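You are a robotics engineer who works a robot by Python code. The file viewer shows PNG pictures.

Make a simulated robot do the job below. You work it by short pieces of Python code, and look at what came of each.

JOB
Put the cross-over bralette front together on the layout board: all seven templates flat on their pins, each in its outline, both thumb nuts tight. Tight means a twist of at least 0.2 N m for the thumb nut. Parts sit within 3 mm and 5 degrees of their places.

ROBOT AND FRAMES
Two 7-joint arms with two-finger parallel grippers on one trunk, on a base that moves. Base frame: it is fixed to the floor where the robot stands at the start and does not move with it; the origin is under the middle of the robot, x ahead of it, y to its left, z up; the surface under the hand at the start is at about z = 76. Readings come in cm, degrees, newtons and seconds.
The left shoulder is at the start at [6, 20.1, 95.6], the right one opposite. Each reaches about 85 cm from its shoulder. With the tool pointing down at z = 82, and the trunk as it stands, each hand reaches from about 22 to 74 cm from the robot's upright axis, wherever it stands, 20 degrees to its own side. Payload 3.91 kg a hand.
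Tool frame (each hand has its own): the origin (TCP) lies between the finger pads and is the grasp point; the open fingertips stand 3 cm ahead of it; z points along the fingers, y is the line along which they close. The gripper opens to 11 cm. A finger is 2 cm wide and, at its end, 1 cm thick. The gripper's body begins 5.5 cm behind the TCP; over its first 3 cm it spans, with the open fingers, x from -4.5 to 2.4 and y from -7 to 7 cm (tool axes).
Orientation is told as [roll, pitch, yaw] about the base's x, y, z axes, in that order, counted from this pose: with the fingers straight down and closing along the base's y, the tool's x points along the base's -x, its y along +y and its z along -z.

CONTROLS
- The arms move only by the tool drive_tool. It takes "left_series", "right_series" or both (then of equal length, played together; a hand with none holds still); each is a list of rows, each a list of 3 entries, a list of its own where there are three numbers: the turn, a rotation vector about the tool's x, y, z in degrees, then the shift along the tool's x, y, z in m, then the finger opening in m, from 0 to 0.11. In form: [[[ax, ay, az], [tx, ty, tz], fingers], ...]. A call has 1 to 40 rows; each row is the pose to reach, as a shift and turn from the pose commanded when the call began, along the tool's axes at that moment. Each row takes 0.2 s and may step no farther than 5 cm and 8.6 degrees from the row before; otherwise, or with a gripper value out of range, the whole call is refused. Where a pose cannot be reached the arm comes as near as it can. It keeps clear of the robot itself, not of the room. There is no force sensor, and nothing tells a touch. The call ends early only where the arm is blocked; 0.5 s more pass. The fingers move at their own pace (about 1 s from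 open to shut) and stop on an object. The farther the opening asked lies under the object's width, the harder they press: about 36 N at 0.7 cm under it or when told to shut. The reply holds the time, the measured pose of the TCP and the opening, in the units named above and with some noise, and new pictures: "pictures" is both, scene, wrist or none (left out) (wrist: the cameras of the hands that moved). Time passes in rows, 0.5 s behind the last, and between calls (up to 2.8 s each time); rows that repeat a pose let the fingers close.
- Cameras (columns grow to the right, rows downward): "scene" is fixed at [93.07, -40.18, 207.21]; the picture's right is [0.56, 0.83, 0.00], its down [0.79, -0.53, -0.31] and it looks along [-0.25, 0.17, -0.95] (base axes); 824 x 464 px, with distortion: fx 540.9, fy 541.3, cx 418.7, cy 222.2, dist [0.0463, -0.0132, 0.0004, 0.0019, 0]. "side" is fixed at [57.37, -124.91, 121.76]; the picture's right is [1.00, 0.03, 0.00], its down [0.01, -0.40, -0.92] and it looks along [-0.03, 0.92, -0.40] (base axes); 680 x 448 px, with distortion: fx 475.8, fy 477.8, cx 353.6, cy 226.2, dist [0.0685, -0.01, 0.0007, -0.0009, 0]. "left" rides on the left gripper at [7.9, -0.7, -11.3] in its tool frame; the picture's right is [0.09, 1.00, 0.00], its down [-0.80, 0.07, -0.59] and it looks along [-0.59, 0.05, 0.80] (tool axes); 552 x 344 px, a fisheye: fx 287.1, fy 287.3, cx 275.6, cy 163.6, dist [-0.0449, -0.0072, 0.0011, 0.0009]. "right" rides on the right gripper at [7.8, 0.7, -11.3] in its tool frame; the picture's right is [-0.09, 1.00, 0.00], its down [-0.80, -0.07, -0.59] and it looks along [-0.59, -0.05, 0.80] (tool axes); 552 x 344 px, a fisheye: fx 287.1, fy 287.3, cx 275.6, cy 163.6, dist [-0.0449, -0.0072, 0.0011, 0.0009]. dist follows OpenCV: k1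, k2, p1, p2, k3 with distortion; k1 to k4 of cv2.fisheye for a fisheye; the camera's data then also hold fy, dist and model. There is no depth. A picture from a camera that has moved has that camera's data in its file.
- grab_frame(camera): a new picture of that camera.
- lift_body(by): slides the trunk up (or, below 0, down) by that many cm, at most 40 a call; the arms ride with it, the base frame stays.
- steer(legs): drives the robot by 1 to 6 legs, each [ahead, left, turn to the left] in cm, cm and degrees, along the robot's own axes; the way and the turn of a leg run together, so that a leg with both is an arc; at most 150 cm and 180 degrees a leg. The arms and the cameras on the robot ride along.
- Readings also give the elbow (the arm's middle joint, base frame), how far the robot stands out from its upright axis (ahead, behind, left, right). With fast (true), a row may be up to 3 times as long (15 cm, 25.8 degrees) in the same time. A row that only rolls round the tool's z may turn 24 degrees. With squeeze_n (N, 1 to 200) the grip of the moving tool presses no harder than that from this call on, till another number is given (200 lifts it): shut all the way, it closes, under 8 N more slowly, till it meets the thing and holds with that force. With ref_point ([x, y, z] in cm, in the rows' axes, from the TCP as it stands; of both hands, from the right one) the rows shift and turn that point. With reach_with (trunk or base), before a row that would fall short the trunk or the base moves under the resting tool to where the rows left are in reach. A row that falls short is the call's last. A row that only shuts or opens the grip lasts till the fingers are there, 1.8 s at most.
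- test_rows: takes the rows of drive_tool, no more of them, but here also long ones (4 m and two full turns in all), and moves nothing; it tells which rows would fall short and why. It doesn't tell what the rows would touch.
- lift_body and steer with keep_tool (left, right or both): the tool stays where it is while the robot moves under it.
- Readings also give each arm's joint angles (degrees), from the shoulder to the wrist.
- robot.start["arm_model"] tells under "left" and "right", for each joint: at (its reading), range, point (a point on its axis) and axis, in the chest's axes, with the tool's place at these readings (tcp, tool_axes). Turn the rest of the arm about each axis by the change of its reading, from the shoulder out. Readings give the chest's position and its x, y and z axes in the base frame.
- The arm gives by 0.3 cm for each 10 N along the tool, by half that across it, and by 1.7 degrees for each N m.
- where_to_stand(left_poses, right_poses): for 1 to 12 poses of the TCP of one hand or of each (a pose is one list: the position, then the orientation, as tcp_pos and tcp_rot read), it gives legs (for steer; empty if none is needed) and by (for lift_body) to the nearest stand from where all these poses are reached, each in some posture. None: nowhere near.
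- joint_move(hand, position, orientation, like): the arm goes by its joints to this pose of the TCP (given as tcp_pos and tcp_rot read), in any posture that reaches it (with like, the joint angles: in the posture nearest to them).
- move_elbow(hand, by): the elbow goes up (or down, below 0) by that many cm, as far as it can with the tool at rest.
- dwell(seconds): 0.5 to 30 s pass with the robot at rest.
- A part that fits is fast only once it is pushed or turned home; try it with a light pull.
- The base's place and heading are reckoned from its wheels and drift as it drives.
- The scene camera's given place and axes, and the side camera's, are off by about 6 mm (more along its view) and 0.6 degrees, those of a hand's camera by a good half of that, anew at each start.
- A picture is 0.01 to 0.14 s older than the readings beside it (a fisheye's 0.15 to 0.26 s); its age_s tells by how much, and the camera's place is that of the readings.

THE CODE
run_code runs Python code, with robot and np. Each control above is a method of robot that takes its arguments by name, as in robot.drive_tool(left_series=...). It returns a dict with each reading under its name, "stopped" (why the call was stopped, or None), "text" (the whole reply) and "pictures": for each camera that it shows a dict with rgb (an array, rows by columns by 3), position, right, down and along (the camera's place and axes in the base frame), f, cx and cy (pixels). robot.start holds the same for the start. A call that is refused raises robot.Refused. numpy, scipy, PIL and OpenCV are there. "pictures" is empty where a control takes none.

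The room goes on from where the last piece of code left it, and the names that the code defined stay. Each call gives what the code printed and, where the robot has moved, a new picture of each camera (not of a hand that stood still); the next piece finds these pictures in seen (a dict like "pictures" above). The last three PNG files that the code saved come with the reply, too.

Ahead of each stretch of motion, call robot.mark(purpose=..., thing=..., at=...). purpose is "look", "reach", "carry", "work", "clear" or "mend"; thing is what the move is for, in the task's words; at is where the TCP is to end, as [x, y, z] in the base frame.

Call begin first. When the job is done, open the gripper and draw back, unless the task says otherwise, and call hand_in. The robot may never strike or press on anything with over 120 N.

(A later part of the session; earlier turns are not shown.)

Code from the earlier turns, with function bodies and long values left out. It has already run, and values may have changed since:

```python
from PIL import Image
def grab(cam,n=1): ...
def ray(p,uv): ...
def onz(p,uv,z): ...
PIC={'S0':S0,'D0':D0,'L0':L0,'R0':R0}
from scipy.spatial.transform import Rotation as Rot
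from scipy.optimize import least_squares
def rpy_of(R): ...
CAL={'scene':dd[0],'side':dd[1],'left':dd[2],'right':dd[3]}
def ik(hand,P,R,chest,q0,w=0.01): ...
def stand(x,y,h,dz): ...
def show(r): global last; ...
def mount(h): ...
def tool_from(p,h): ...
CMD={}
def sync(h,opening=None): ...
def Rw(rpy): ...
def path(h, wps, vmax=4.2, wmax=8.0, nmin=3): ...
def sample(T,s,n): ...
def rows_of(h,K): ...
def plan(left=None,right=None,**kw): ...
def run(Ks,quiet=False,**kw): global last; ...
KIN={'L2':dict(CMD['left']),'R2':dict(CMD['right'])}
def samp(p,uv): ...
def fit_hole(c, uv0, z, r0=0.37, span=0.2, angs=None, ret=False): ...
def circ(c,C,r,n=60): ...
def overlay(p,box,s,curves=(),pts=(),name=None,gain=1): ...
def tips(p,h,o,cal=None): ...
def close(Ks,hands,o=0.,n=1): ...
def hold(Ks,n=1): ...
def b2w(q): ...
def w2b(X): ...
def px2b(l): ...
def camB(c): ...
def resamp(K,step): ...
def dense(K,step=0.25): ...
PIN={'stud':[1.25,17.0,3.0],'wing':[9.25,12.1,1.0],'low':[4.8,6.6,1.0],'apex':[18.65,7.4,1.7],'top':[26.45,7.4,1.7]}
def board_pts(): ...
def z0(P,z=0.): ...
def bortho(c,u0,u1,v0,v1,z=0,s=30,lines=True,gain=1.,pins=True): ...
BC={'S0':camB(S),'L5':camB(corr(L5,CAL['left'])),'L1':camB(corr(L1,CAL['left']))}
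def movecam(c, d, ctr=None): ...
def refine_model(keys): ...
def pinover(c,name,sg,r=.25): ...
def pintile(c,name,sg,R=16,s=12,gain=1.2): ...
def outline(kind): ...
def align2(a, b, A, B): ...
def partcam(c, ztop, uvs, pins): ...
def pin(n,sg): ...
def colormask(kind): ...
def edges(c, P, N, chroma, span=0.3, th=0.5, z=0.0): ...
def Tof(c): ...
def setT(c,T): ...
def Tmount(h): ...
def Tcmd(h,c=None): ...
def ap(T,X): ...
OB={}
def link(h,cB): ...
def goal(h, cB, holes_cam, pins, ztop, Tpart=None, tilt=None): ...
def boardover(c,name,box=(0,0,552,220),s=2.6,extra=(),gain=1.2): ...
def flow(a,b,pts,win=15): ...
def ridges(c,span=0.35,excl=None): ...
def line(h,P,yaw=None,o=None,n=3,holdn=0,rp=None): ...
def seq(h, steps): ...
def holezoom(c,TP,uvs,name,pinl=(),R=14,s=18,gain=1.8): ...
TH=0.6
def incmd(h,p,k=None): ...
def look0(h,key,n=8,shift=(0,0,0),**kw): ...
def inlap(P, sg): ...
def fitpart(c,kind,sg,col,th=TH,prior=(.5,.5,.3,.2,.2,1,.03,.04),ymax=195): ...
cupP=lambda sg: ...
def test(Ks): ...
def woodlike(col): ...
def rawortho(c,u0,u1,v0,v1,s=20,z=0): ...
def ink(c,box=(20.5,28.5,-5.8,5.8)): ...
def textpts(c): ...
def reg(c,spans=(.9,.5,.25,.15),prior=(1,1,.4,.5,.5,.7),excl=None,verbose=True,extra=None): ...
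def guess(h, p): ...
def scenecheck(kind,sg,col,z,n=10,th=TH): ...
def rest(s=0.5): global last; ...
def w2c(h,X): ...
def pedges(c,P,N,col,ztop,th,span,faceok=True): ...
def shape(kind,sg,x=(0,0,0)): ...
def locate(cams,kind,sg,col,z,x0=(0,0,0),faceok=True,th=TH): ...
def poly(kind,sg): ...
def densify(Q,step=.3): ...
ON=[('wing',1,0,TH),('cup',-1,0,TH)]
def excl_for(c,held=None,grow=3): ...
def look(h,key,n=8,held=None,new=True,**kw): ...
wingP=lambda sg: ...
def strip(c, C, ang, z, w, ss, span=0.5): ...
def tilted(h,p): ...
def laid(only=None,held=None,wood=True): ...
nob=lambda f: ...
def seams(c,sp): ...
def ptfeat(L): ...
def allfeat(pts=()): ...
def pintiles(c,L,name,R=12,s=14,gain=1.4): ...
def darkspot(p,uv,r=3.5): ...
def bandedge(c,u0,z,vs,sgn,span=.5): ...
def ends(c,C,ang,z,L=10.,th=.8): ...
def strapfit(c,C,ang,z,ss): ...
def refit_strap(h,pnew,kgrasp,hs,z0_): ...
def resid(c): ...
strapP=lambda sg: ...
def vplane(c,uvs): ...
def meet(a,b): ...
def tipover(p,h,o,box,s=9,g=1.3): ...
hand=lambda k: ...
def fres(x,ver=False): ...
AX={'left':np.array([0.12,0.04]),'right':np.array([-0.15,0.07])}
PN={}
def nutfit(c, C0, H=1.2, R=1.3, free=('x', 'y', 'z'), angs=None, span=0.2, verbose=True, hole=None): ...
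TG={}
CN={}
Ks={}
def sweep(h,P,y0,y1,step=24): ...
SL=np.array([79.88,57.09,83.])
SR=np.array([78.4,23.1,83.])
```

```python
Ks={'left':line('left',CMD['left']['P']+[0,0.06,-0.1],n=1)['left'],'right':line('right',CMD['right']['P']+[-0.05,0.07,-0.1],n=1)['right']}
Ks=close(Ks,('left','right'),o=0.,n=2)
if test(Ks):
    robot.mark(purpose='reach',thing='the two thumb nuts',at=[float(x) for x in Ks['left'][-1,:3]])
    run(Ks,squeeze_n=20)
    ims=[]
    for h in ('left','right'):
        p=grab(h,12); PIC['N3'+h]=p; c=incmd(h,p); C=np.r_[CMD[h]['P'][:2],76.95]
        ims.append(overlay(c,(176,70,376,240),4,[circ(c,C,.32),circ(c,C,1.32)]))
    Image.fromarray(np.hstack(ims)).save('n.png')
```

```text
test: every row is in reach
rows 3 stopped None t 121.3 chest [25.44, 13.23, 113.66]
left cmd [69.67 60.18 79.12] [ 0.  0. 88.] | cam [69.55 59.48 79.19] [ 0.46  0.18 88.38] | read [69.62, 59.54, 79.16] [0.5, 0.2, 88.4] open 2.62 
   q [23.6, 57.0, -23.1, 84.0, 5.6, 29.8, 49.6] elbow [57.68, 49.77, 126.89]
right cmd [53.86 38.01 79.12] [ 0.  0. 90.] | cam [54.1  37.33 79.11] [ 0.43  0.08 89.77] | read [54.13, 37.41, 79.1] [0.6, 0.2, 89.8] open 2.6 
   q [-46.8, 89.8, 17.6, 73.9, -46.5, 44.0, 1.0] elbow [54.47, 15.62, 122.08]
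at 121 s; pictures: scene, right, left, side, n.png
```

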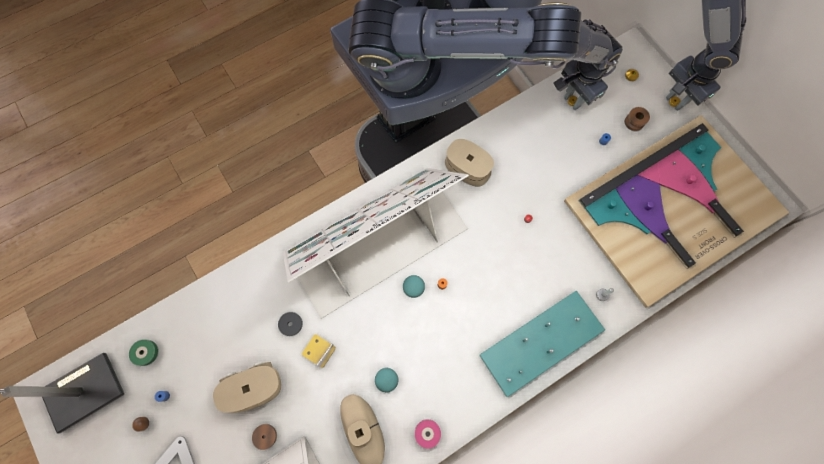

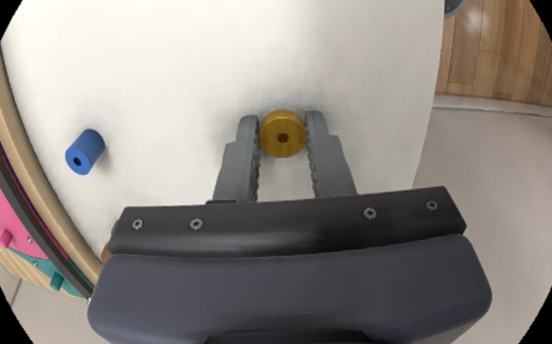

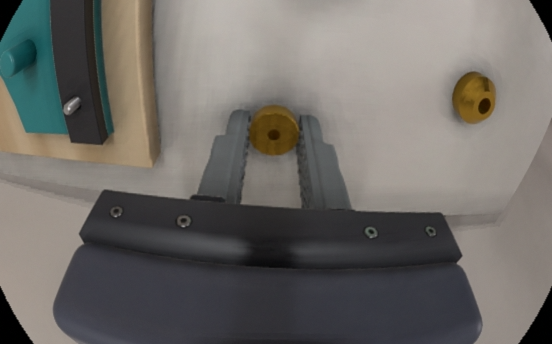

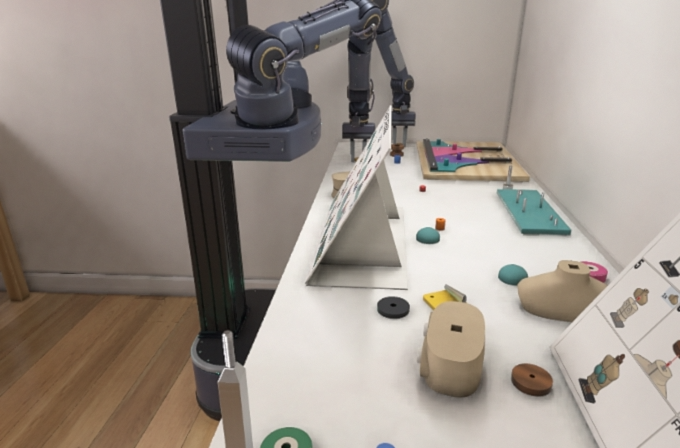

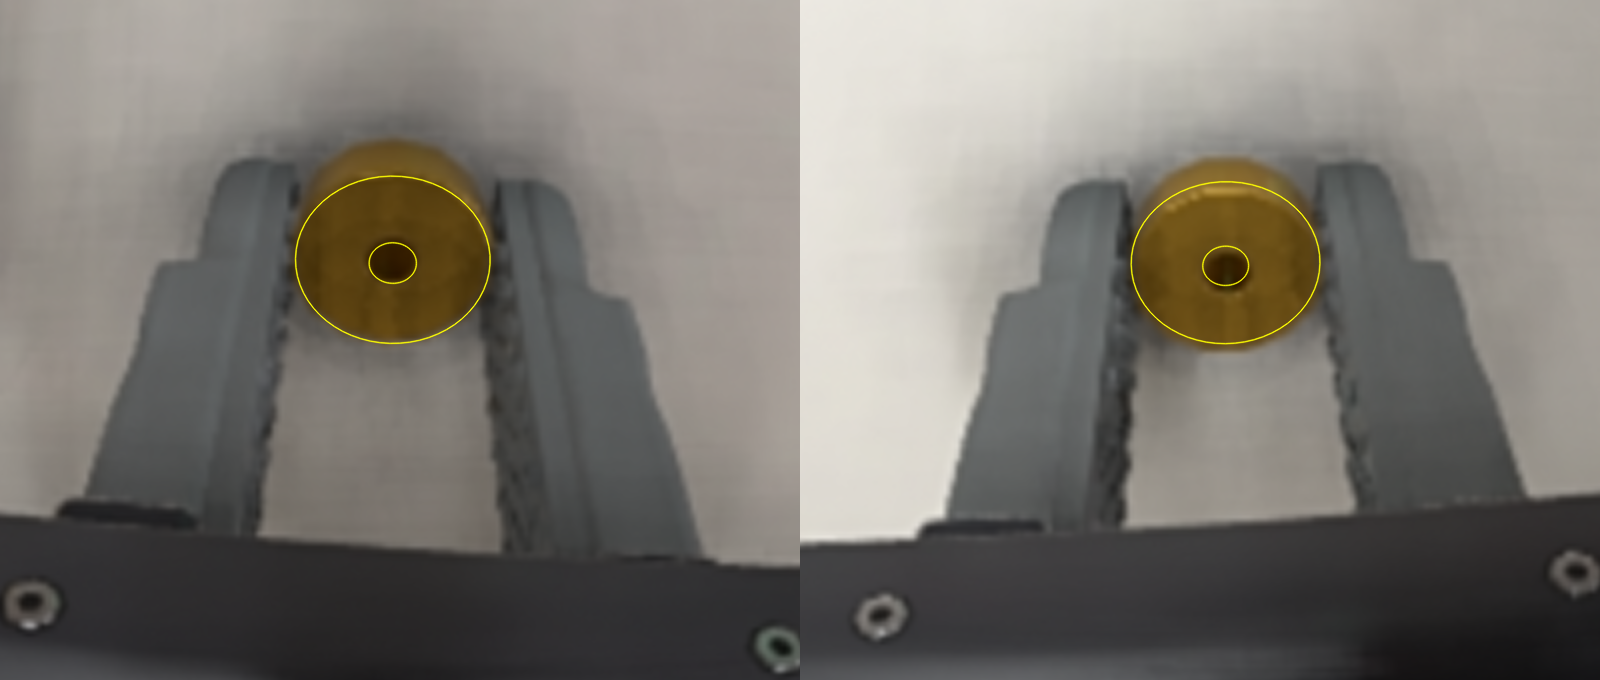

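```python
PL=CMD['left']['P'].copy(); PR=CMD['right']['P'].copy()
Ks=plan(left=[(PL+[0,-0.1,1.6],88,0),((70.6,58.0,84.6),97,0),((75,56.9,86.9),137,0),((79.88,57.09,87.0),180,0)],
        right=[(PR+[0,0,1.6],90,0),((56,36.6,85.),100,0),((67,30,87),138,0),((78.4,23.1,87.0),180,0)],vmax=4.0,wmax=8.0)
Ks=hold(Ks,2)
for k in Ks['left']:
    th=np.radians(k[5]); print(k.round(1), 'ymax',round(k[1]+4.5*np.sin(th)+7*abs(np.cos(th)),1))
if test(Ks):
    robot.mark(purpose='carry',thing='the two thumb nuts to their studs',at=[79.88,57.09,87.0])
    run(Ks,squeeze_n=20)
```

```text
[69.7 60.2 79.3  0.   0.  88.   0. ] ymax 64.9
[69.7 60.1 80.7  0.   0.  88.   0. ] ymax 64.8
[70.1 59.  83.2  0.   0.  91.8  0. ] ymax 63.7
[70.9 57.9 84.9  0.   0.  99.5  0. ] ymax 63.5
[ 71.7  57.5  85.7   0.    0.  107.5   0. ] ymax 63.9
[ 72.6  57.2  86.2   0.    0.  115.5   0. ] ymax 64.3
[ 73.5  57.   86.6   0.    0.  123.5   0. ] ymax 64.6
[ 74.4  56.9  86.8   0.    0.  131.5   0. ] ymax 64.9
[ 75.3  56.9  86.9   0.    0.  139.5   0. ] ymax 65.1
[ 76.2  56.9  86.9   0.    0.  147.5   0. ] ymax 65.2
[ 77.1  56.9  87.    0.    0.  155.5   0. ] ymax 65.2
[ 78.   56.9  87.    0.    0.  163.5   0. ] ymax 64.9
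[ 78.9  57.   87.    0.    0.  171.2   0. ] ymax 64.6
[ 79.5  57.1  87.    0.    0.  176.9   0. ] ymax 64.3
[ 79.8  57.1  87.    0.    0.  179.6   0. ] ymax 64.1
[ 79.9  57.1  87.    0.    0.  180.    0. ] ymax 64.1
[ 79.9  57.1  87.    0.    0.  180.    0. ] ymax 64.1
[ 79.9  57.1  87.    0.    0.  180.    0. ] ymax 64.1
test: every row is in reach
rows 18 stopped None t 125.1 chest [25.65, 13.06, 113.73]
left cmd [79.88 57.09 87.  ] [  0.   0. 180.] | cam [79.88 56.48 87.  ] [   0.05   -0.45 -179.69] | read [79.83, 56.45, 86.87] [0.2, -0.4, -179.7] open 2.62 
   q [3.4, 64.0, -47.9, 68.1, 30.8, 51.9, 137.0] elbow [62.0, 39.59, 127.15]
right cmd [78.4 23.1 87. ] [  0.   0. 180.] | cam [78.42 22.27 86.85] [ -0.05  -0.4  179.87] | read [78.65, 22.52, 86.8] [0.0, -0.3, 179.8] open 2.58 
   q [-13.0, 82.3, 32.9, 60.7, -59.0, 65.4, -120.9] elbow [63.93, -1.99, 120.6]
at 125 s; pictures: scene, right, left, side
```

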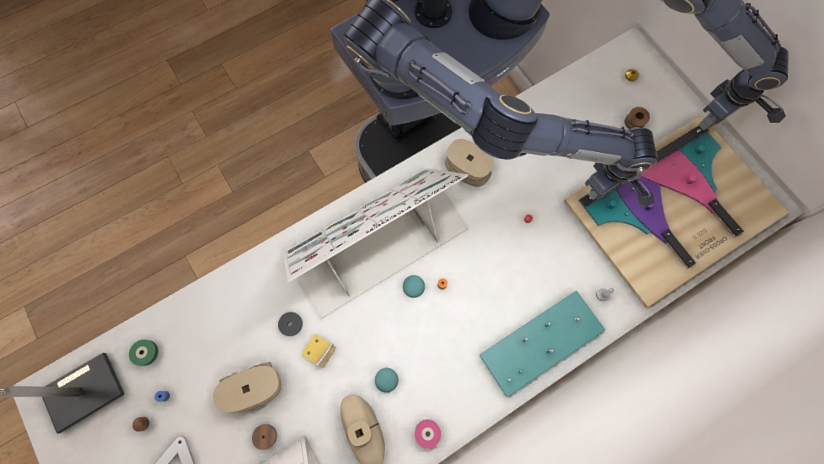

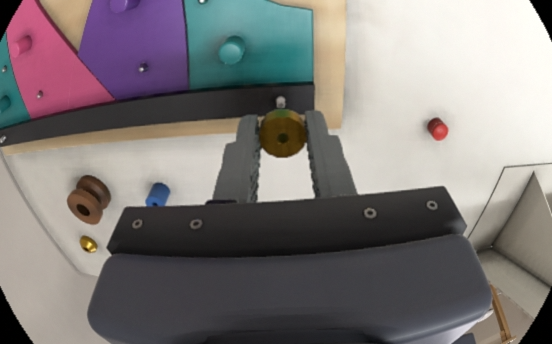

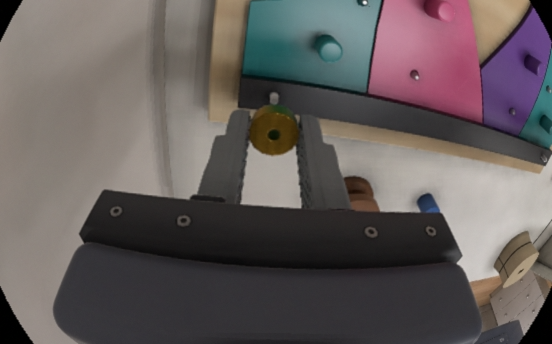

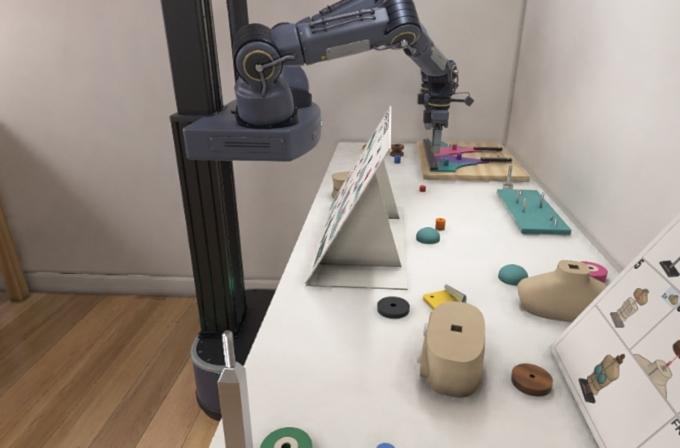

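```python
print(PIN)
ims=[]
for h,key in (('left','L30'),('right','R30')):
    PIC[key]=grab(h,16); KIN[key]=dict(CMD[h])
    g=guess(h,PIC[key]); sg=1 if h=='left' else -1
    cur=[circ(g,[1.25,17*sg,1.4],.3),(circ(g,[1.25,17*sg,2.5],.18),(255,0,0))]
    c=incmd(h,PIC[key]); C=np.r_[CMD[h]['P'][:2],CMD[h]['P'][2]-2.17]
    cur+=[circ(c,C,.32),circ(c,C,1.32)]
    ims.append(overlay(c,(238,75,318,165),9,cur,gain=1.5))
Image.fromarray(np.hstack(ims)).save('n.png')
```

```text
{'stud': [1.25, 17.0, 2.5], 'wing': [9.2, 12.11, 1.25], 'low': [4.8, 6.62, 1.25], 'apex': [18.58, 7.35, 1.9], 'top': [26.4, 7.35, 1.9]}
at 125 s; pictures: n.png
```

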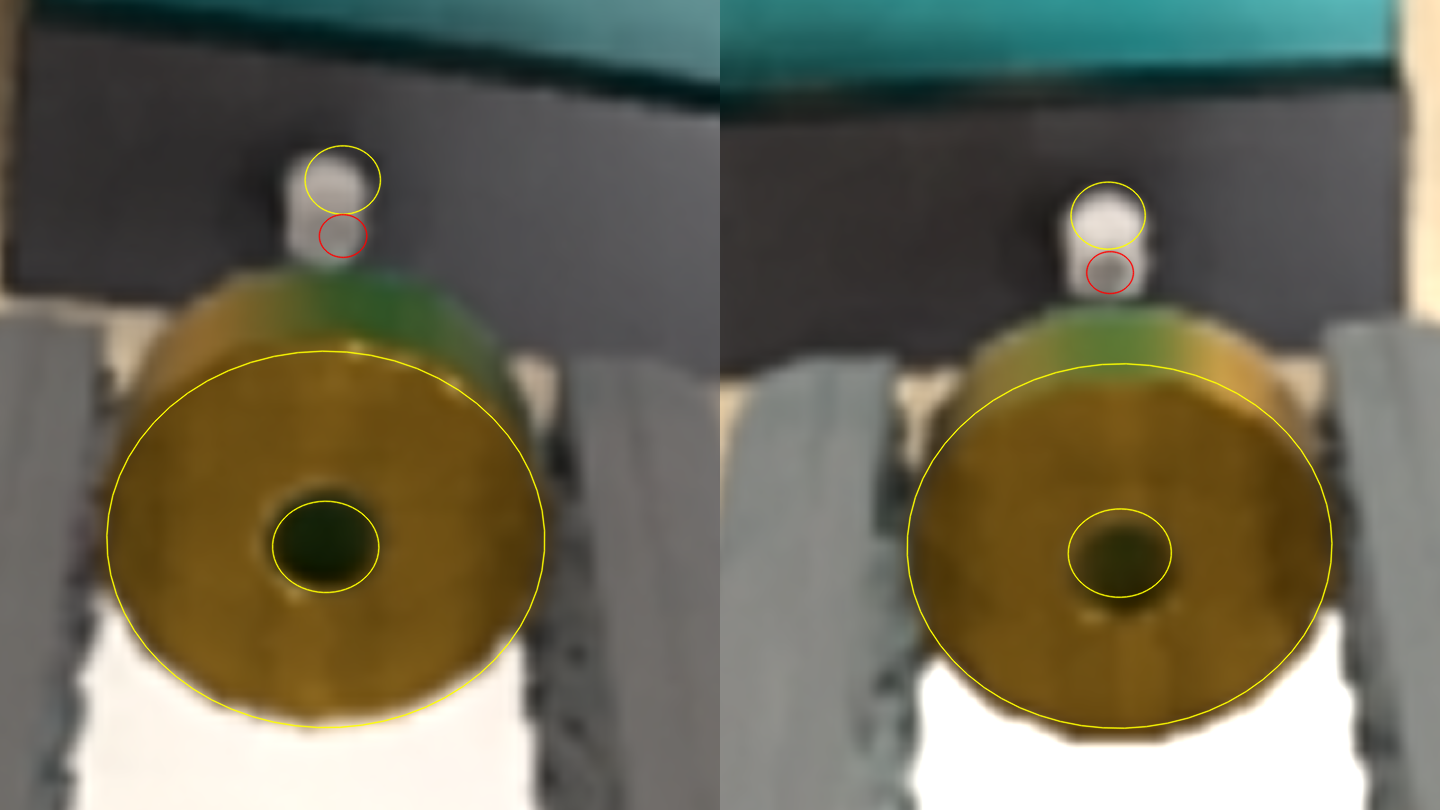

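```python
TIP={'left':(273.6,100.8),'right':(280.4,104.8)}
rows_=[]
for h,key,sg in (('left','L30',1),('right','R30',-1)):
    cB=look(h,key,new=False,extra=allfeat([([1.25,17*sg,2.5],TIP[h],.03)]))
    print(h,'tip resid',(onz(cB,TIP[h],2.5)[0]-[1.25,17*sg,2.5]).round(3))
    Tt=Tof(cB)@np.linalg.inv(Tmount(h)); print('tool in board',Tt[:3,3].round(2),rpy_of(Tt[:3,:3]).round(2))
    rows_.append(pintiles(cB,[('stud',sg),('low',sg),('low',-sg),('wing',-sg),('stud',-sg)],None,R=11,s=13))
    boardover(cB,key+'.png')
Image.fromarray(np.vstack(rows_)).save('n.png')
```

```text
n 153 0 76 d [-0.137 -0.196 -0.265  0.088  0.038 -0.036] sd [0.066 0.033 0.032 0.082 0.148 0.071] rms 0.037
left tip resid [-0.057 -0.013  0.   ]
tool in board [ 1.14 16.95  9.07] [   0.03   -0.46 -177.28]
n 185 0 97 d [ 0.089 -0.236 -0.114  0.345  0.252 -0.619] sd [0.055 0.049 0.031 0.114 0.125 0.08 ] rms 0.049
right tip resid [ 0.047 -0.005  0.   ]
tool in board [  1.44 -17.08   9.02] [  -0.38   -0.59 -177.86]
at 125 s; pictures: L30.png, R30.png, n.png
```

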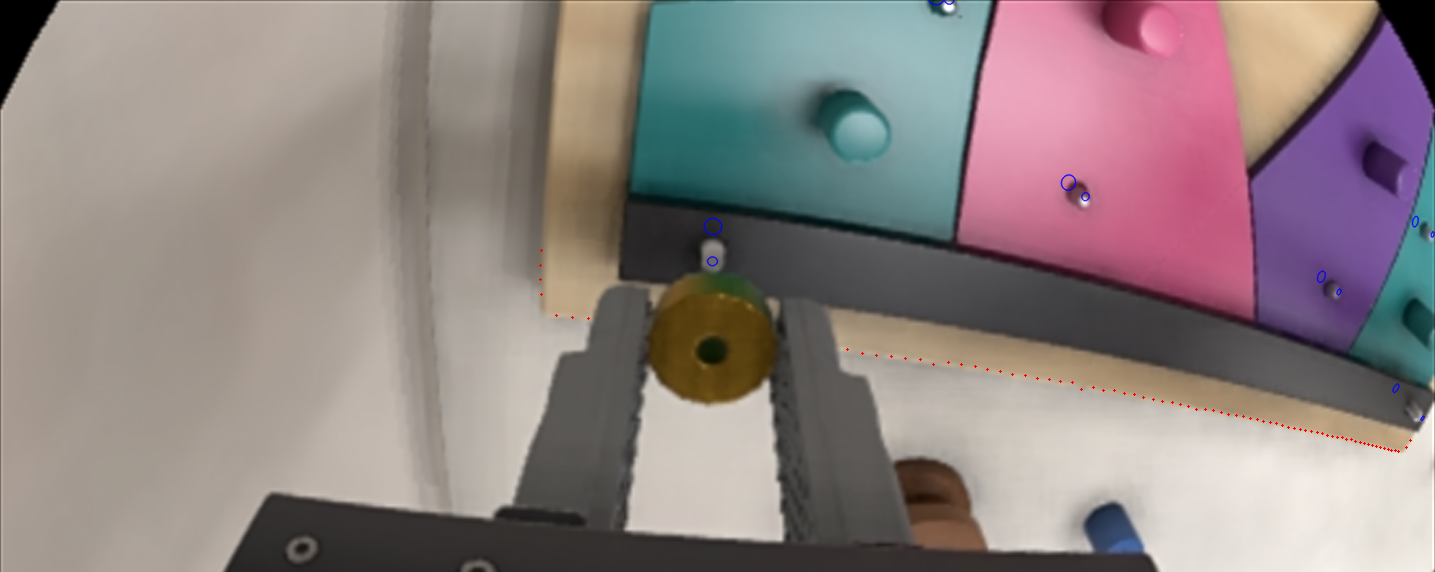

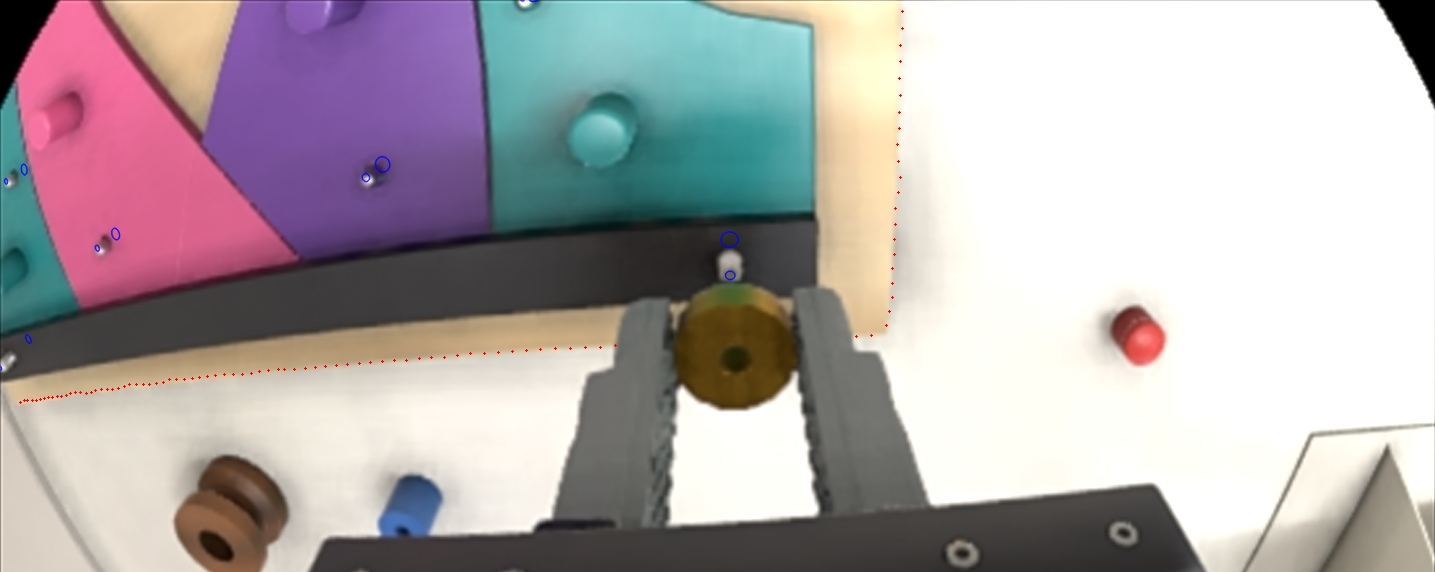

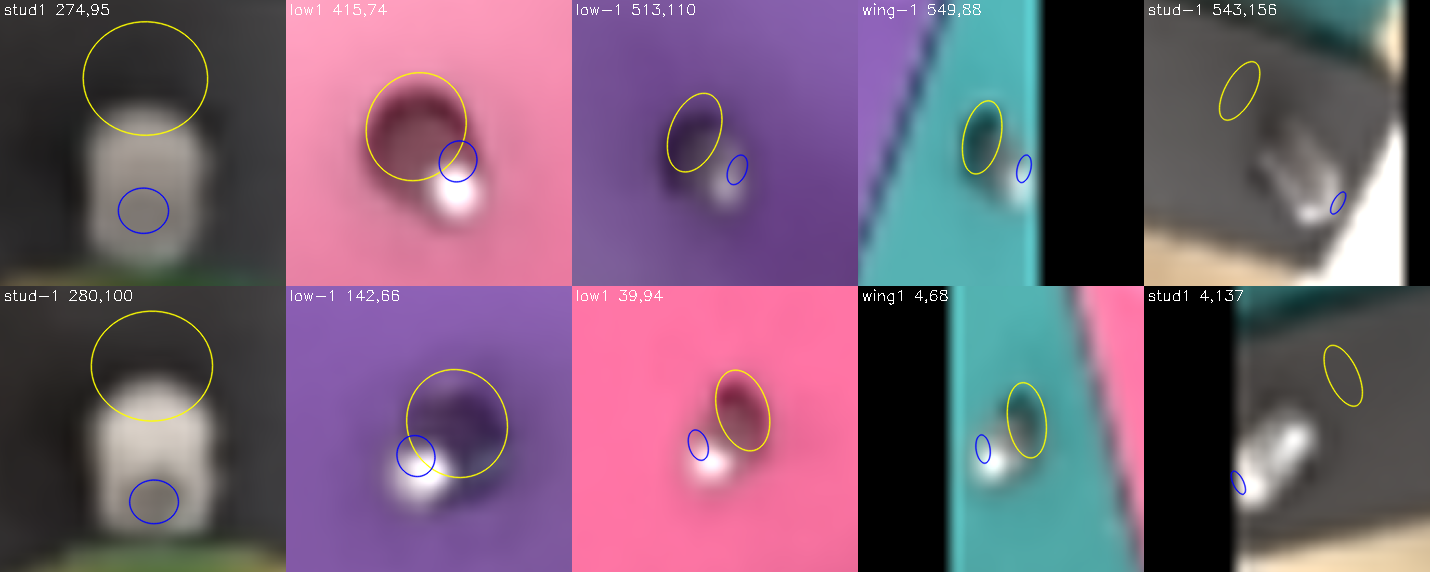

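```python
print(TH)
HOLE={}
def nuthole(h,p,uv):
    c=setT(p,np.diag([1.,-1,-1,1])@Tmount(h))   # tool frame, z flipped up
    q,C,r,sd=fit_hole(c,uv,-2.17,r0=.31,span=.16); return q,C*[1,-1,-1],r
GO={}
for h,key,sg,uv in (('left','L30',1,(273.6,134.4)),('right','R30',-1,(282.2,137.5))):
    q,Ct,r=nuthole(h,PIC[key],uv); HOLE[h]=Ct
    cB=BC[key]; Tt=link(h,cB)
    for c in (cB,guess(h,PIC[key])):
        Tt=Tof(c)@np.linalg.inv(Tmount(h))
        S=onz(c,TIP[h],2.5)[0]; N=ap(Tt,Ct+[0,0,1.05])
        print(h,q.round(2),'hole in tool',Ct.round(3),round(r,3),'stud',S.round(3),'nut bottom',N.round(3),'need',(S-N).round(3))
    GO[h]=(OB[h][:3,:3]@(S-N))
print(GO)
```

```text
0.6
left tool in board [ 1.14 16.95  9.07] [   0.03   -0.46 -177.28] | board origin [77.93 40.21 77.93] heading -2.72
left [273.58 134.57] hole in tool [ 0.047 -0.011  2.17 ] 0.322 stud [ 1.193 16.987  2.5  ] nut bottom [ 1.162 16.96   5.846] need [ 0.031  0.028 -3.346]
left [273.58 134.57] hole in tool [ 0.047 -0.011  2.17 ] 0.322 stud [ 1.197 16.977  2.5  ] nut bottom [ 1.164 16.955  5.846] need [ 0.033  0.023 -3.346]
right tool in board [  1.44 -17.08   9.02] [  -0.38   -0.59 -177.86] | board origin [77.6  40.22 77.98] heading -2.14
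right [282.57 137.85] hole in tool [-0.123  0.027  2.17 ] 0.315 stud [  1.297 -17.005   2.5  ] nut bottom [  1.286 -17.092   5.799] need [ 0.012  0.087 -3.299]
right [282.57 137.85] hole in tool [-0.123  0.027  2.17 ] 0.315 stud [  1.326 -17.045   2.5  ] nut bottom [  1.3   -17.112   5.799] need [ 0.026  0.067 -3.299]
{'left': array([ 0.03382395,  0.0209777 , -3.34572499]), 'right': array([ 0.02898097,  0.06625933, -3.29868519])}
at 125 s; pictures: none, as the robot has not moved
```

```python
Ks={h:line(h,CMD[h]['P']+GO[h]+[0,0,0.3],n=4,holdn=2)[h] for h in ('left','right')}
if test(Ks):
    robot.mark(purpose='carry',thing='the two thumb nuts onto their studs',at=[float(x) for x in Ks['left'][-1,:3]-[0,0,.6]])
    run(Ks,squeeze_n=20)
from scipy.ndimage import map_coordinates
def relreg(cA,cB0,sg,verbose=True,prior=(.3,.3,.3,.15,.15,.4)):
    # register picture B against the edge points as they were seen in picture A (same side, so the same bias)
    cB=cB0
    for sp in (.25,.15,.12):
        out=[]
        def feats(c):
            E=np.vstack([laid()(c,sp),seams(c,sp),bandfeat(c,sp)]); M=ridges(c,sp,excl_for(c)); P,N,_=board_pts(); i=M[:,0].astype(int)
            E2=np.c_[P[i],np.zeros(len(i)),N[i],M[:,1:3],M[:,3]*1.5,np.zeros(len(i))]
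            return np.vstack([E,E2])
        A=feats(cA); B=feats(cB)
        dA={tuple(a[:3].round(3)):a for a in A}; pr=[(dA[tuple(b[:3].round(3))],b) for b in B if tuple(b[:3].round(3)) in dA]
        A=np.array([a for a,b in pr]); B=np.array([b for a,b in pr])
        k=np.hypot(A[:,0]-1.25,A[:,1]-17*sg)<16; A,B=A[k],B[k]
        XA=np.array([onz(cA,a[5:7],a[2])[0,:2] for a in A]); w=ray(cB0,B[:,5:7])
        def f(d):
            Rm=Rot.from_rotvec(np.radians(d[3:6])).as_matrix(); o=cB0['position']+d[:3]; ww=w@Rm.T
            X=(o+ww*((A[:,2]-o[2])/ww[:,2])[:,None])[:,:2]; return ((X-XA)*A[:,3:5]).sum(1)
        def g(d):
            e=f(d)/(A[:,7]*.5); return np.r_[np.sign(e)*np.sqrt(np.log1p(e*e)),d/np.array(prior)]
        s=least_squares(g,np.zeros(6)+1e-3); cB=movecam(cB0,s.x)
    if verbose: print('relreg n',len(A),'d',s.x.round(3),'rms',(1.48*np.median(np.abs(f(s.x)))).round(3))
    return cB
def bandfeat(c,sp):
    u=np.arange(.3,2.3,.15); out=[]
    for sg in (1,-1):
        out.append(pedges(c,np.c_[u,np.full(len(u),19.*sg)],np.tile([0,1.*sg],(len(u),1)),'grey',1.4,.8,sp+.1,False))
    v=np.arange(-18.5,18.6,.3); out.append(pedges(c,np.c_[0*v,v],np.tile([-1.,0],(len(v),1)),'grey',1.4,.8,sp+.1,False))
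    return np.vstack(out)
for h,key in (('left','L31'),('right','R31')): PIC[key]=grab(h,16); KIN[key]=dict(CMD[h])
print(poly('band',1) if 'band' in str(ON) else ON)
```

```text
test: every row is in reach
rows 6 stopped None t 126.5 chest [25.65, 13.06, 113.73]
left cmd [79.91 57.11 83.95] [  0.   0. 180.] | cam [79.95 56.54 84.05] [   0.     -0.47 -179.8 ] | read [79.93, 56.56, 84.0] [0.1, -0.2, -179.7] open 2.62 
   q [5.5, 67.2, -46.5, 66.6, 31.8, 49.7, 136.6] elbow [62.66, 40.24, 124.93]
right cmd [78.43 23.17 84.  ] [  0.   0. 180.] | cam [78.53 22.36 83.74] [ -0.08  -0.44 179.89] | read [78.65, 22.81, 83.92] [0.0, -0.3, 179.8] open 2.58 
   q [-12.9, 85.7, 31.5, 59.0, -59.8, 62.9, -121.1] elbow [64.24, -1.28, 118.67]
[[  0.   -19.5 ]
 [  0.    19.5 ]
 [  2.45  19.5 ]
 [  2.45 -19.5 ]]
at 127 s; pictures: scene, right, left, side
```

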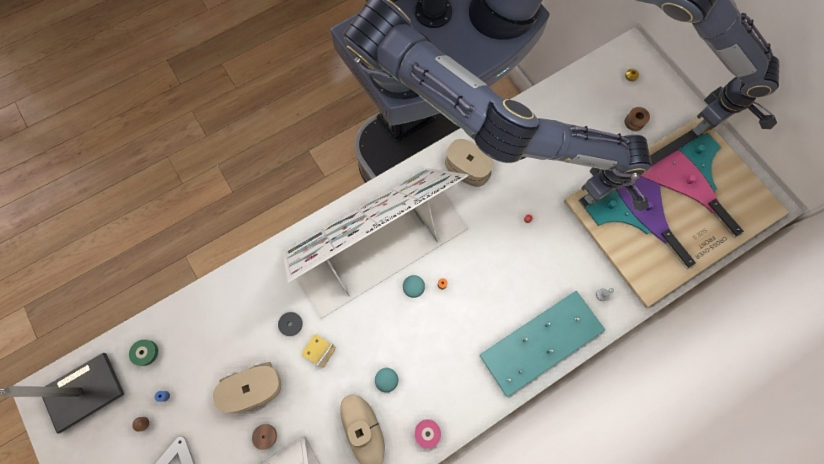

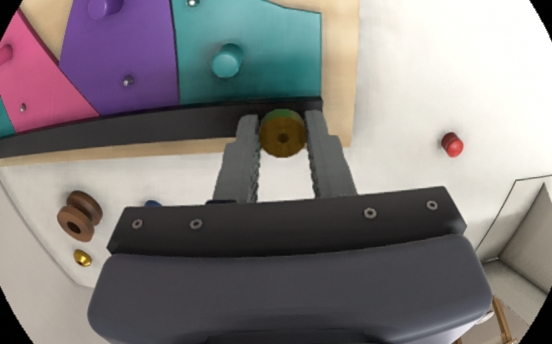

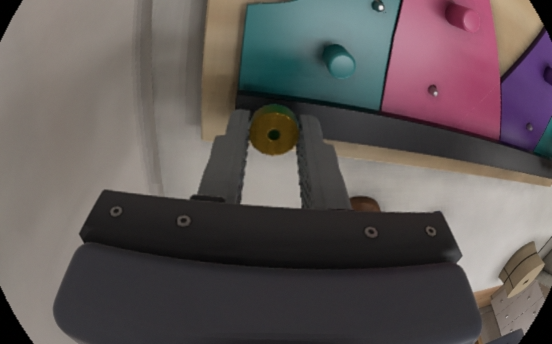

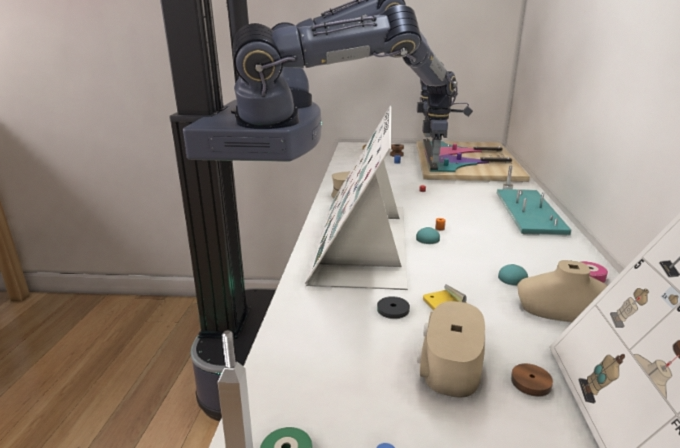

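```python
def bandfeat(c,sp):
    u=np.arange(.3,2.3,.15); out=[]
    for sg in (1,-1):
        out.append(pedges(c,np.c_[u,np.full(len(u),19.5*sg)],np.tile([0,1.*sg],(len(u),1)),'grey',1.4,.8,sp+.1,False))
    v=np.arange(-19.2,19.3,.3); v=v[np.abs(np.abs(v)-17)>3.2]; out.append(pedges(c,np.c_[0*v,v],np.tile([-1.,0],(len(v),1)),'grey',1.4,.8,sp+.1,False))
    return np.vstack(out)
STUD={'left':onz(BC['L30'],TIP['left'],2.5)[0],'right':onz(BC['R30'],TIP['right'],2.5)[0]}
SG={'left':1,'right':-1}
def nutstate(h,key,ref,uv=None):
    p=PIC[key]; g=setT(p,Tof(BC[ref])@np.linalg.inv(Tcmd(h,KIN[ref])@Tmount(h))@Tcmd(h,KIN[key])@Tmount(h))
    c=relreg(BC[ref],g,SG[h]); BC[key]=c
    Tt=Tof(c)@np.linalg.inv(Tmount(h))
    q,Ct,r=nuthole(h,p,uv or {'left':(273.6,134.5),'right':(282.5,137.8)}[h]); N=ap(Tt,Ct+[0,0,1.05])
    print(h,'tool',Tt[:3,3].round(3),rpy_of(Tt[:3,:3]).round(2),'hole px',q.round(2),'in tool',Ct.round(3),round(r,3),'nut bottom',N.round(3),'to stud tip',(STUD[h]-N).round(3))
    return STUD[h]-N
for h,a,b in (('left','L30','L31'),('right','R30','R31')):
    GO[h]=OB[h][:3,:3]@nutstate(h,b,a)
```

```text
relreg n 140 d [ 0.018  0.074  0.094  0.027  0.044 -0.014] rms 0.023
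left tool [ 1.159 17.051  6.12 ] [   0.01   -0.5  -177.29] hole px [273.63 134.59] in tool [ 0.045 -0.008  2.17 ] 0.321 nut bottom [ 1.176 17.059  2.9  ] to stud tip [ 0.017 -0.072 -0.4  ]
relreg n 186 d [-0.074  0.072  0.076  0.009 -0.017 -0.077] rms 0.027
right tool [  1.366 -16.91    6.093] [  -0.39   -0.57 -177.94] hole px [282.56 137.81] in tool [-0.121  0.027  2.17 ] 0.315 nut bottom [  1.214 -16.92    2.875] to stud tip [ 0.084 -0.085 -0.375]
at 127 s; pictures: none, as the robot has not moved
```

```python
Ks={}
for h in ('left','right'):
    P0=CMD[h]['P']; d=GO[h]*[.75,.75,0]
    Ks[h]=np.array([np.r_[P0+d*a+[0,0,-z],0,0,180,0] for a,z in ((.7,.1),(1,.3),(1,.55),(1,.75),(1,.8),(1,.8))])
if test(Ks):
    robot.mark(purpose='carry',thing='the two thumb nuts onto their studs',at=[float(x) for x in Ks['left'][-1,:3]])
    run(Ks,squeeze_n=20)
    ims=[]
    for h,a,b in (('left','L31','L32'),('right','R31','R32')):
        PIC[b]=grab(h,16); KIN[b]=dict(CMD[h]); nutstate(h,b,a)
        ims.append(np.vstack([overlay(PIC[k],(228,90,328,170),7,gain=1.7) for k in (a,b)]))
    Image.fromarray(np.hstack(ims)).save('n.png')
```

```text
test: every row is in reach
rows 6 stopped None t 127.8 chest [25.57, 12.93, 113.74]
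left cmd [79.92 57.06 83.15] [  0.   0. 180.] | cam [80.   56.47 83.54] [   0.03   -0.33 -179.78] | read [79.96, 56.58, 83.45] [0.1, -0.1, -179.7] open 2.62 
   q [6.0, 68.1, -46.2, 65.8, 32.0, 49.4, 136.7] elbow [62.71, 40.31, 124.72]
right cmd [78.49 23.1  83.2 ] [  0.   0. 180.] | cam [78.54 22.35 83.42] [ -0.21  -0.56 179.78] | read [78.63, 22.39, 83.42] [-0.1, -0.4, 179.8] open 2.61 
   q [-12.8, 86.3, 31.4, 58.2, -59.8, 62.8, -121.6] elbow [64.18, -1.21, 118.24]
relreg n 140 d [ 0.05  -0.025  0.302  0.102  0.022 -0.008] rms 0.023
left tool [ 1.211 16.993  5.623] [  -0.1    -0.52 -177.3 ] hole px [273.61 134.58] in tool [ 0.046 -0.009  2.17 ] 0.322 nut bottom [ 1.227 17.007  2.403] to stud tip [-0.034 -0.02   0.097]
relreg n 189 d [ 0.062 -0.061  0.396 -0.029  0.046  0.019] rms 0.02
right tool [  1.474 -17.038   5.695] [  -0.36   -0.62 -177.92] hole px [283.29 137.94] in tool [-0.133  0.066  2.17 ] 0.291 nut bottom [  1.308 -17.09    2.476] to stud tip [-0.011  0.085  0.024]
at 128 s; pictures: scene, right, left, side, n.png
```

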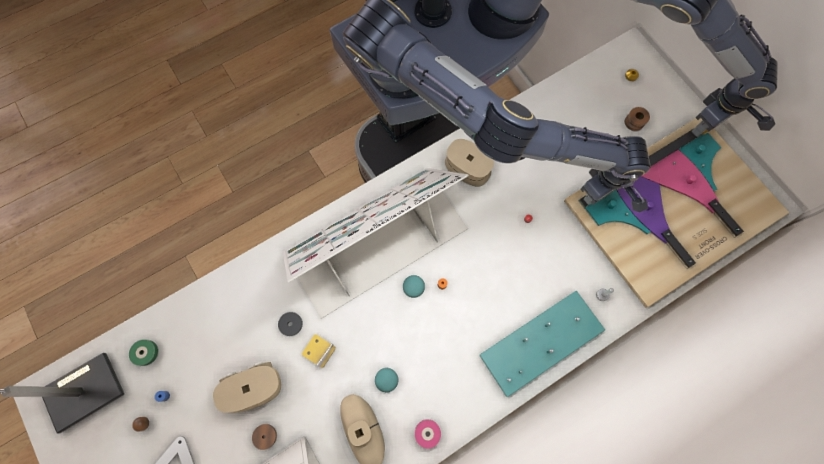

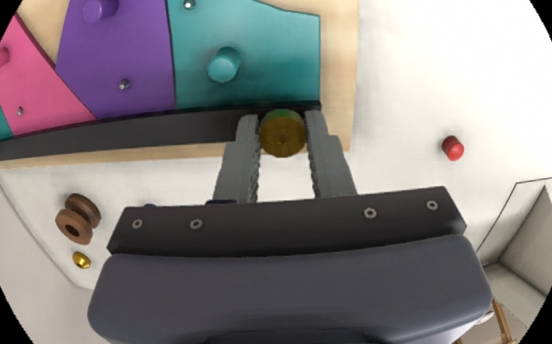

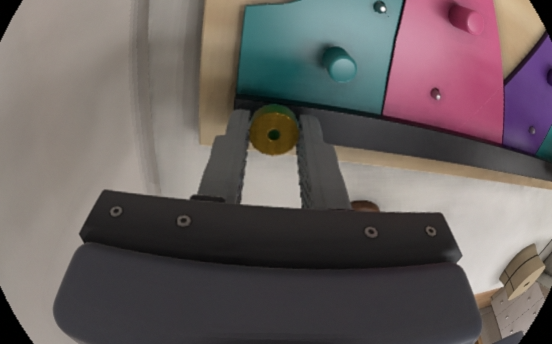

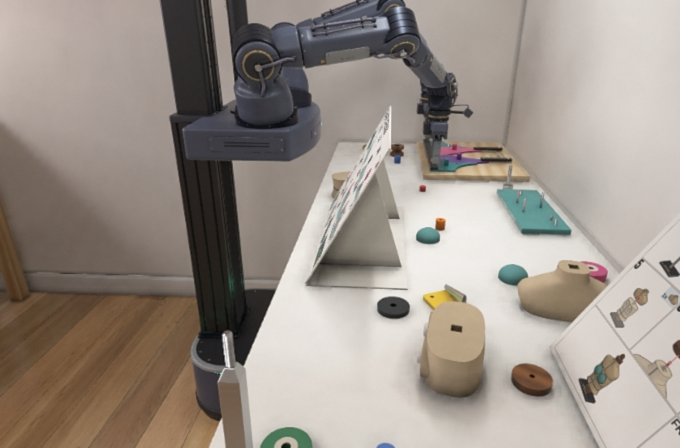

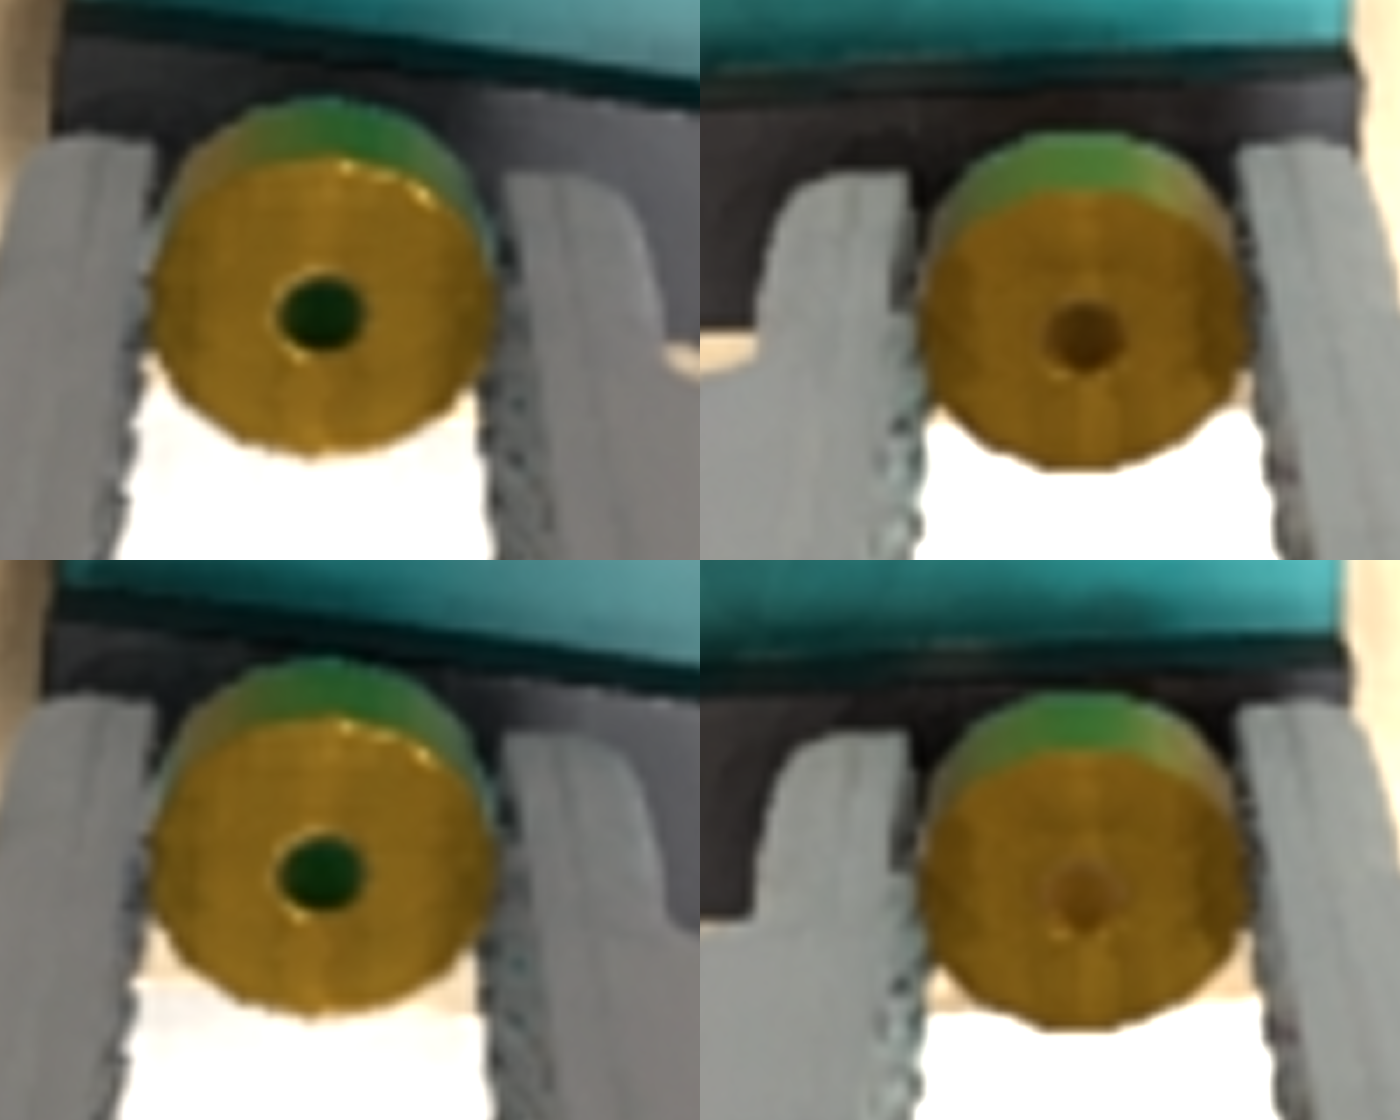

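```python
HOLE={'left':np.array([.04,0,0]),'right':np.array([-.11,.02,0])}
def twist(h,y1,n,dz=0.,o=None,ecc=True,ramp=2):
    c=CMD[h]; y0=c['rpy'][2]; t=(np.arange(n*20)+.5)/20; v=np.sin(np.pi/2*np.clip(np.minimum(t,n-t)/ramp,0,1))**2
    s=(np.cumsum(v)/v.sum())[19::20]; e=HOLE[h] if ecc else np.zeros(3); N=c['P']+Rw(c['rpy'])@e
    return np.array([np.r_[N-Rw([0,0,y0+(y1-y0)*a])@e+[0,0,dz*a],0,0,y0+(y1-y0)*a,c['o'] if o is None else o] for a in s])
def rows_of(h,K):
    c=CMD[h]; R0=Rw(c['rpy']); out=[]
    for k in K:
        rv=np.degrees(Rot.from_matrix(R0.T@Rw(k[3:6])).as_rotvec())
        if np.allclose(k[3:5],0) and np.allclose(c['rpy'][:2],0): rv=np.array([0,0,c['rpy'][2]-k[5]])
        out.append([[float(x) for x in rv],[float(x) for x in R0.T@(k[:3]-c['P'])/100],float(np.clip(k[6],0,11)/100)])
    return out
Ks=hold({h:twist(h,-20,14,dz=-0.03,ramp=3) for h in ('left','right')},1)
print(np.diff(Ks['left'][:,5]).round(1)); print(np.round(rows_of('right',Ks['right'])[-1][1],4))
if test(Ks):
    robot.mark(purpose='work',thing='screw on the two thumb nuts',at=[float(x) for x in Ks['left'][-1,:3]])
    try: run(Ks,squeeze_n=20)
    except robot.Refused as e: print('refused',e)
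```

```text
[ -9.1 -16.6 -18.2 -18.2 -18.2 -18.2 -18.2 -18.2 -18.2 -18.2 -16.6  -9.1  -1.6   0. ]
[-0.0022  0.      0.0003]
test: every row is in reach
rows 15 stopped None t 131.1 chest [25.63, 13.23, 113.45]
left cmd [80.   57.04 83.12] [  0.   0. -20.] | cam [79.96 56.36 82.88] [ -0.21   0.06 -19.82] | read [80.05, 56.44, 82.97] [-0.3, 0.2, -19.8] open 2.61 
   q [25.6, 59.7, -4.6, 66.1, -19.0, 46.5, -34.6] elbow [58.18, 50.62, 125.0]
right cmd [78.27 23.1  83.17] [  0.   0. -20.] | cam [78.37 22.36 82.91] [ -0.08   0.31 -19.87] | read [78.44, 22.63, 82.85] [-0.1, 0.4, -20.0] open 2.58 
   q [-26.7, 82.0, 2.1, 59.3, -25.5, 51.3, 65.0] elbow [61.25, 5.11, 123.29]
at 131 s; pictures: scene, right, left, side
```

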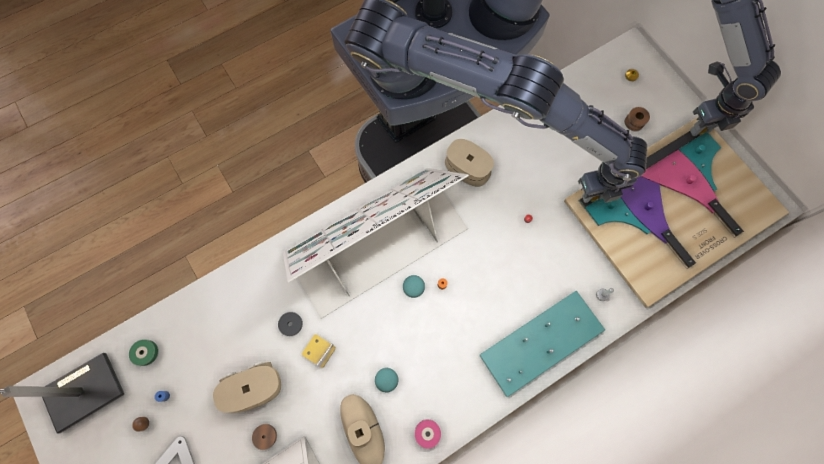

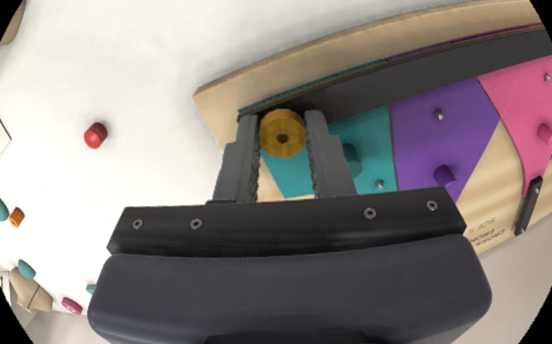

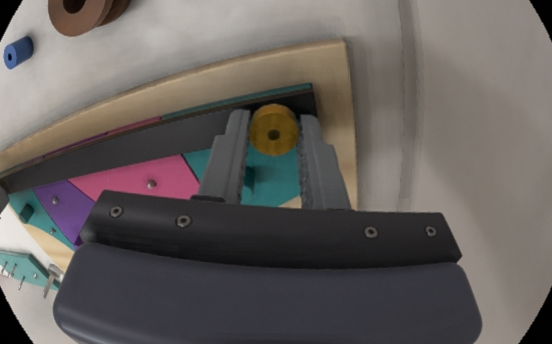

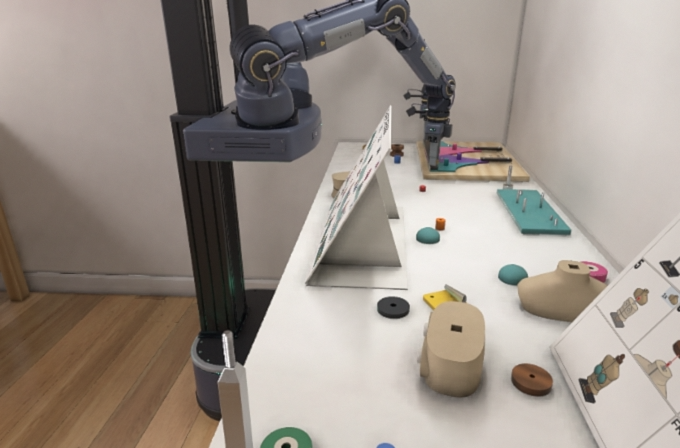

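```python
ims=[]
def nutabs(h,key,new=True):
    cB=look(h,key,16,new=new,extra=lambda c,sp:np.vstack([allfeat()(c,sp),bandfeat(c,sp)]))
    Tt=Tof(cB)@np.linalg.inv(Tmount(h))
    q,Ct,r=nuthole(h,PIC[key],{'left':(273.6,134.5),'right':(282.5,137.8)}[h]); N=ap(Tt,Ct+[0,0,1.05])
    print(h,'tool',Tt[:3,3].round(3),rpy_of(Tt[:3,:3]).round(2),'hole px',q.round(2),'in tool',Ct.round(3),round(r,3),'nut bottom',N.round(3))
    return cB
for h,a,b in (('left','L32','L33'),('right','R32','R33')):
    cB=nutabs(h,b); boardover(cB,b+'.png')
    ims.append(np.vstack([overlay(PIC[k],(228,85,328,165),7,gain=1.7) for k in (a,b)]))
Image.fromarray(np.hstack(ims)).save('n.png')
print(last['text'])
```

```text
n 56 0 75 d [ 0.33   0.115 -0.242 -0.217  0.002 -0.191] sd [0.067 0.035 0.06  0.077 0.129 0.089] rms 0.072
left tool [ 1.589 16.955  4.955] [ -0.46   0.07 -17.47] hole px [273.27 134.51] in tool [ 0.049 -0.027  2.17 ] 0.329 nut bottom [ 1.523 16.92   1.736]
n 17 7 142 d [-0.031 -0.077 -0.064  0.182 -0.069  0.294] sd [0.043 0.045 0.028 0.097 0.057 0.061] rms 0.112
right tool [  1.309 -17.088   5.125] [  0.1    0.35 -17.56] hole px [282.21 138.15] in tool [-0.142  0.005  2.17 ] 0.321 nut bottom [  1.428 -17.115   1.904]
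time: 131.1
left_tcp_pos: [80.05, 56.44, 82.97]
left_tcp_rot: [-0.3, 0.2, -19.8]
left_opening: 2.61
left_joint angles: [25.6, 59.7, -4.6, 66.1, -19.0, 46.5, -34.6]
left_elbow: [58.18, 50.62, 125.0]
right_tcp_pos: [78.44, 22.63, 82.85]
right_tcp_rot: [-0.1, 0.4, -20.0]
right_opening: 2.58
right_joint angles: [-26.7, 82.0, 2.1, 59.3, -25.5, 51.3, 65.0]
right_elbow: [61.25, 5.11, 123.29]
left joints allow a turn about the tool's z of: [150.0, -240.0]
right joints allow a turn about the tool's z of: [140.0, -250.0]
trunk travel left (down, up): [-58.0, 1.0]
robot x, y, heading: [25.02, 13.04, -0.6]
stands out: [59.7, 28.7, 50.0, 29.3]
chest position: [25.63, 13.23, 113.45]
chest axes: [[1.0, -0.0081, -0.0032], [0.0081, 1.0, -0.0015], [0.0032, 0.0015, 1.0]]
at 131 s; pictures: L33.png, R33.png, n.png
```

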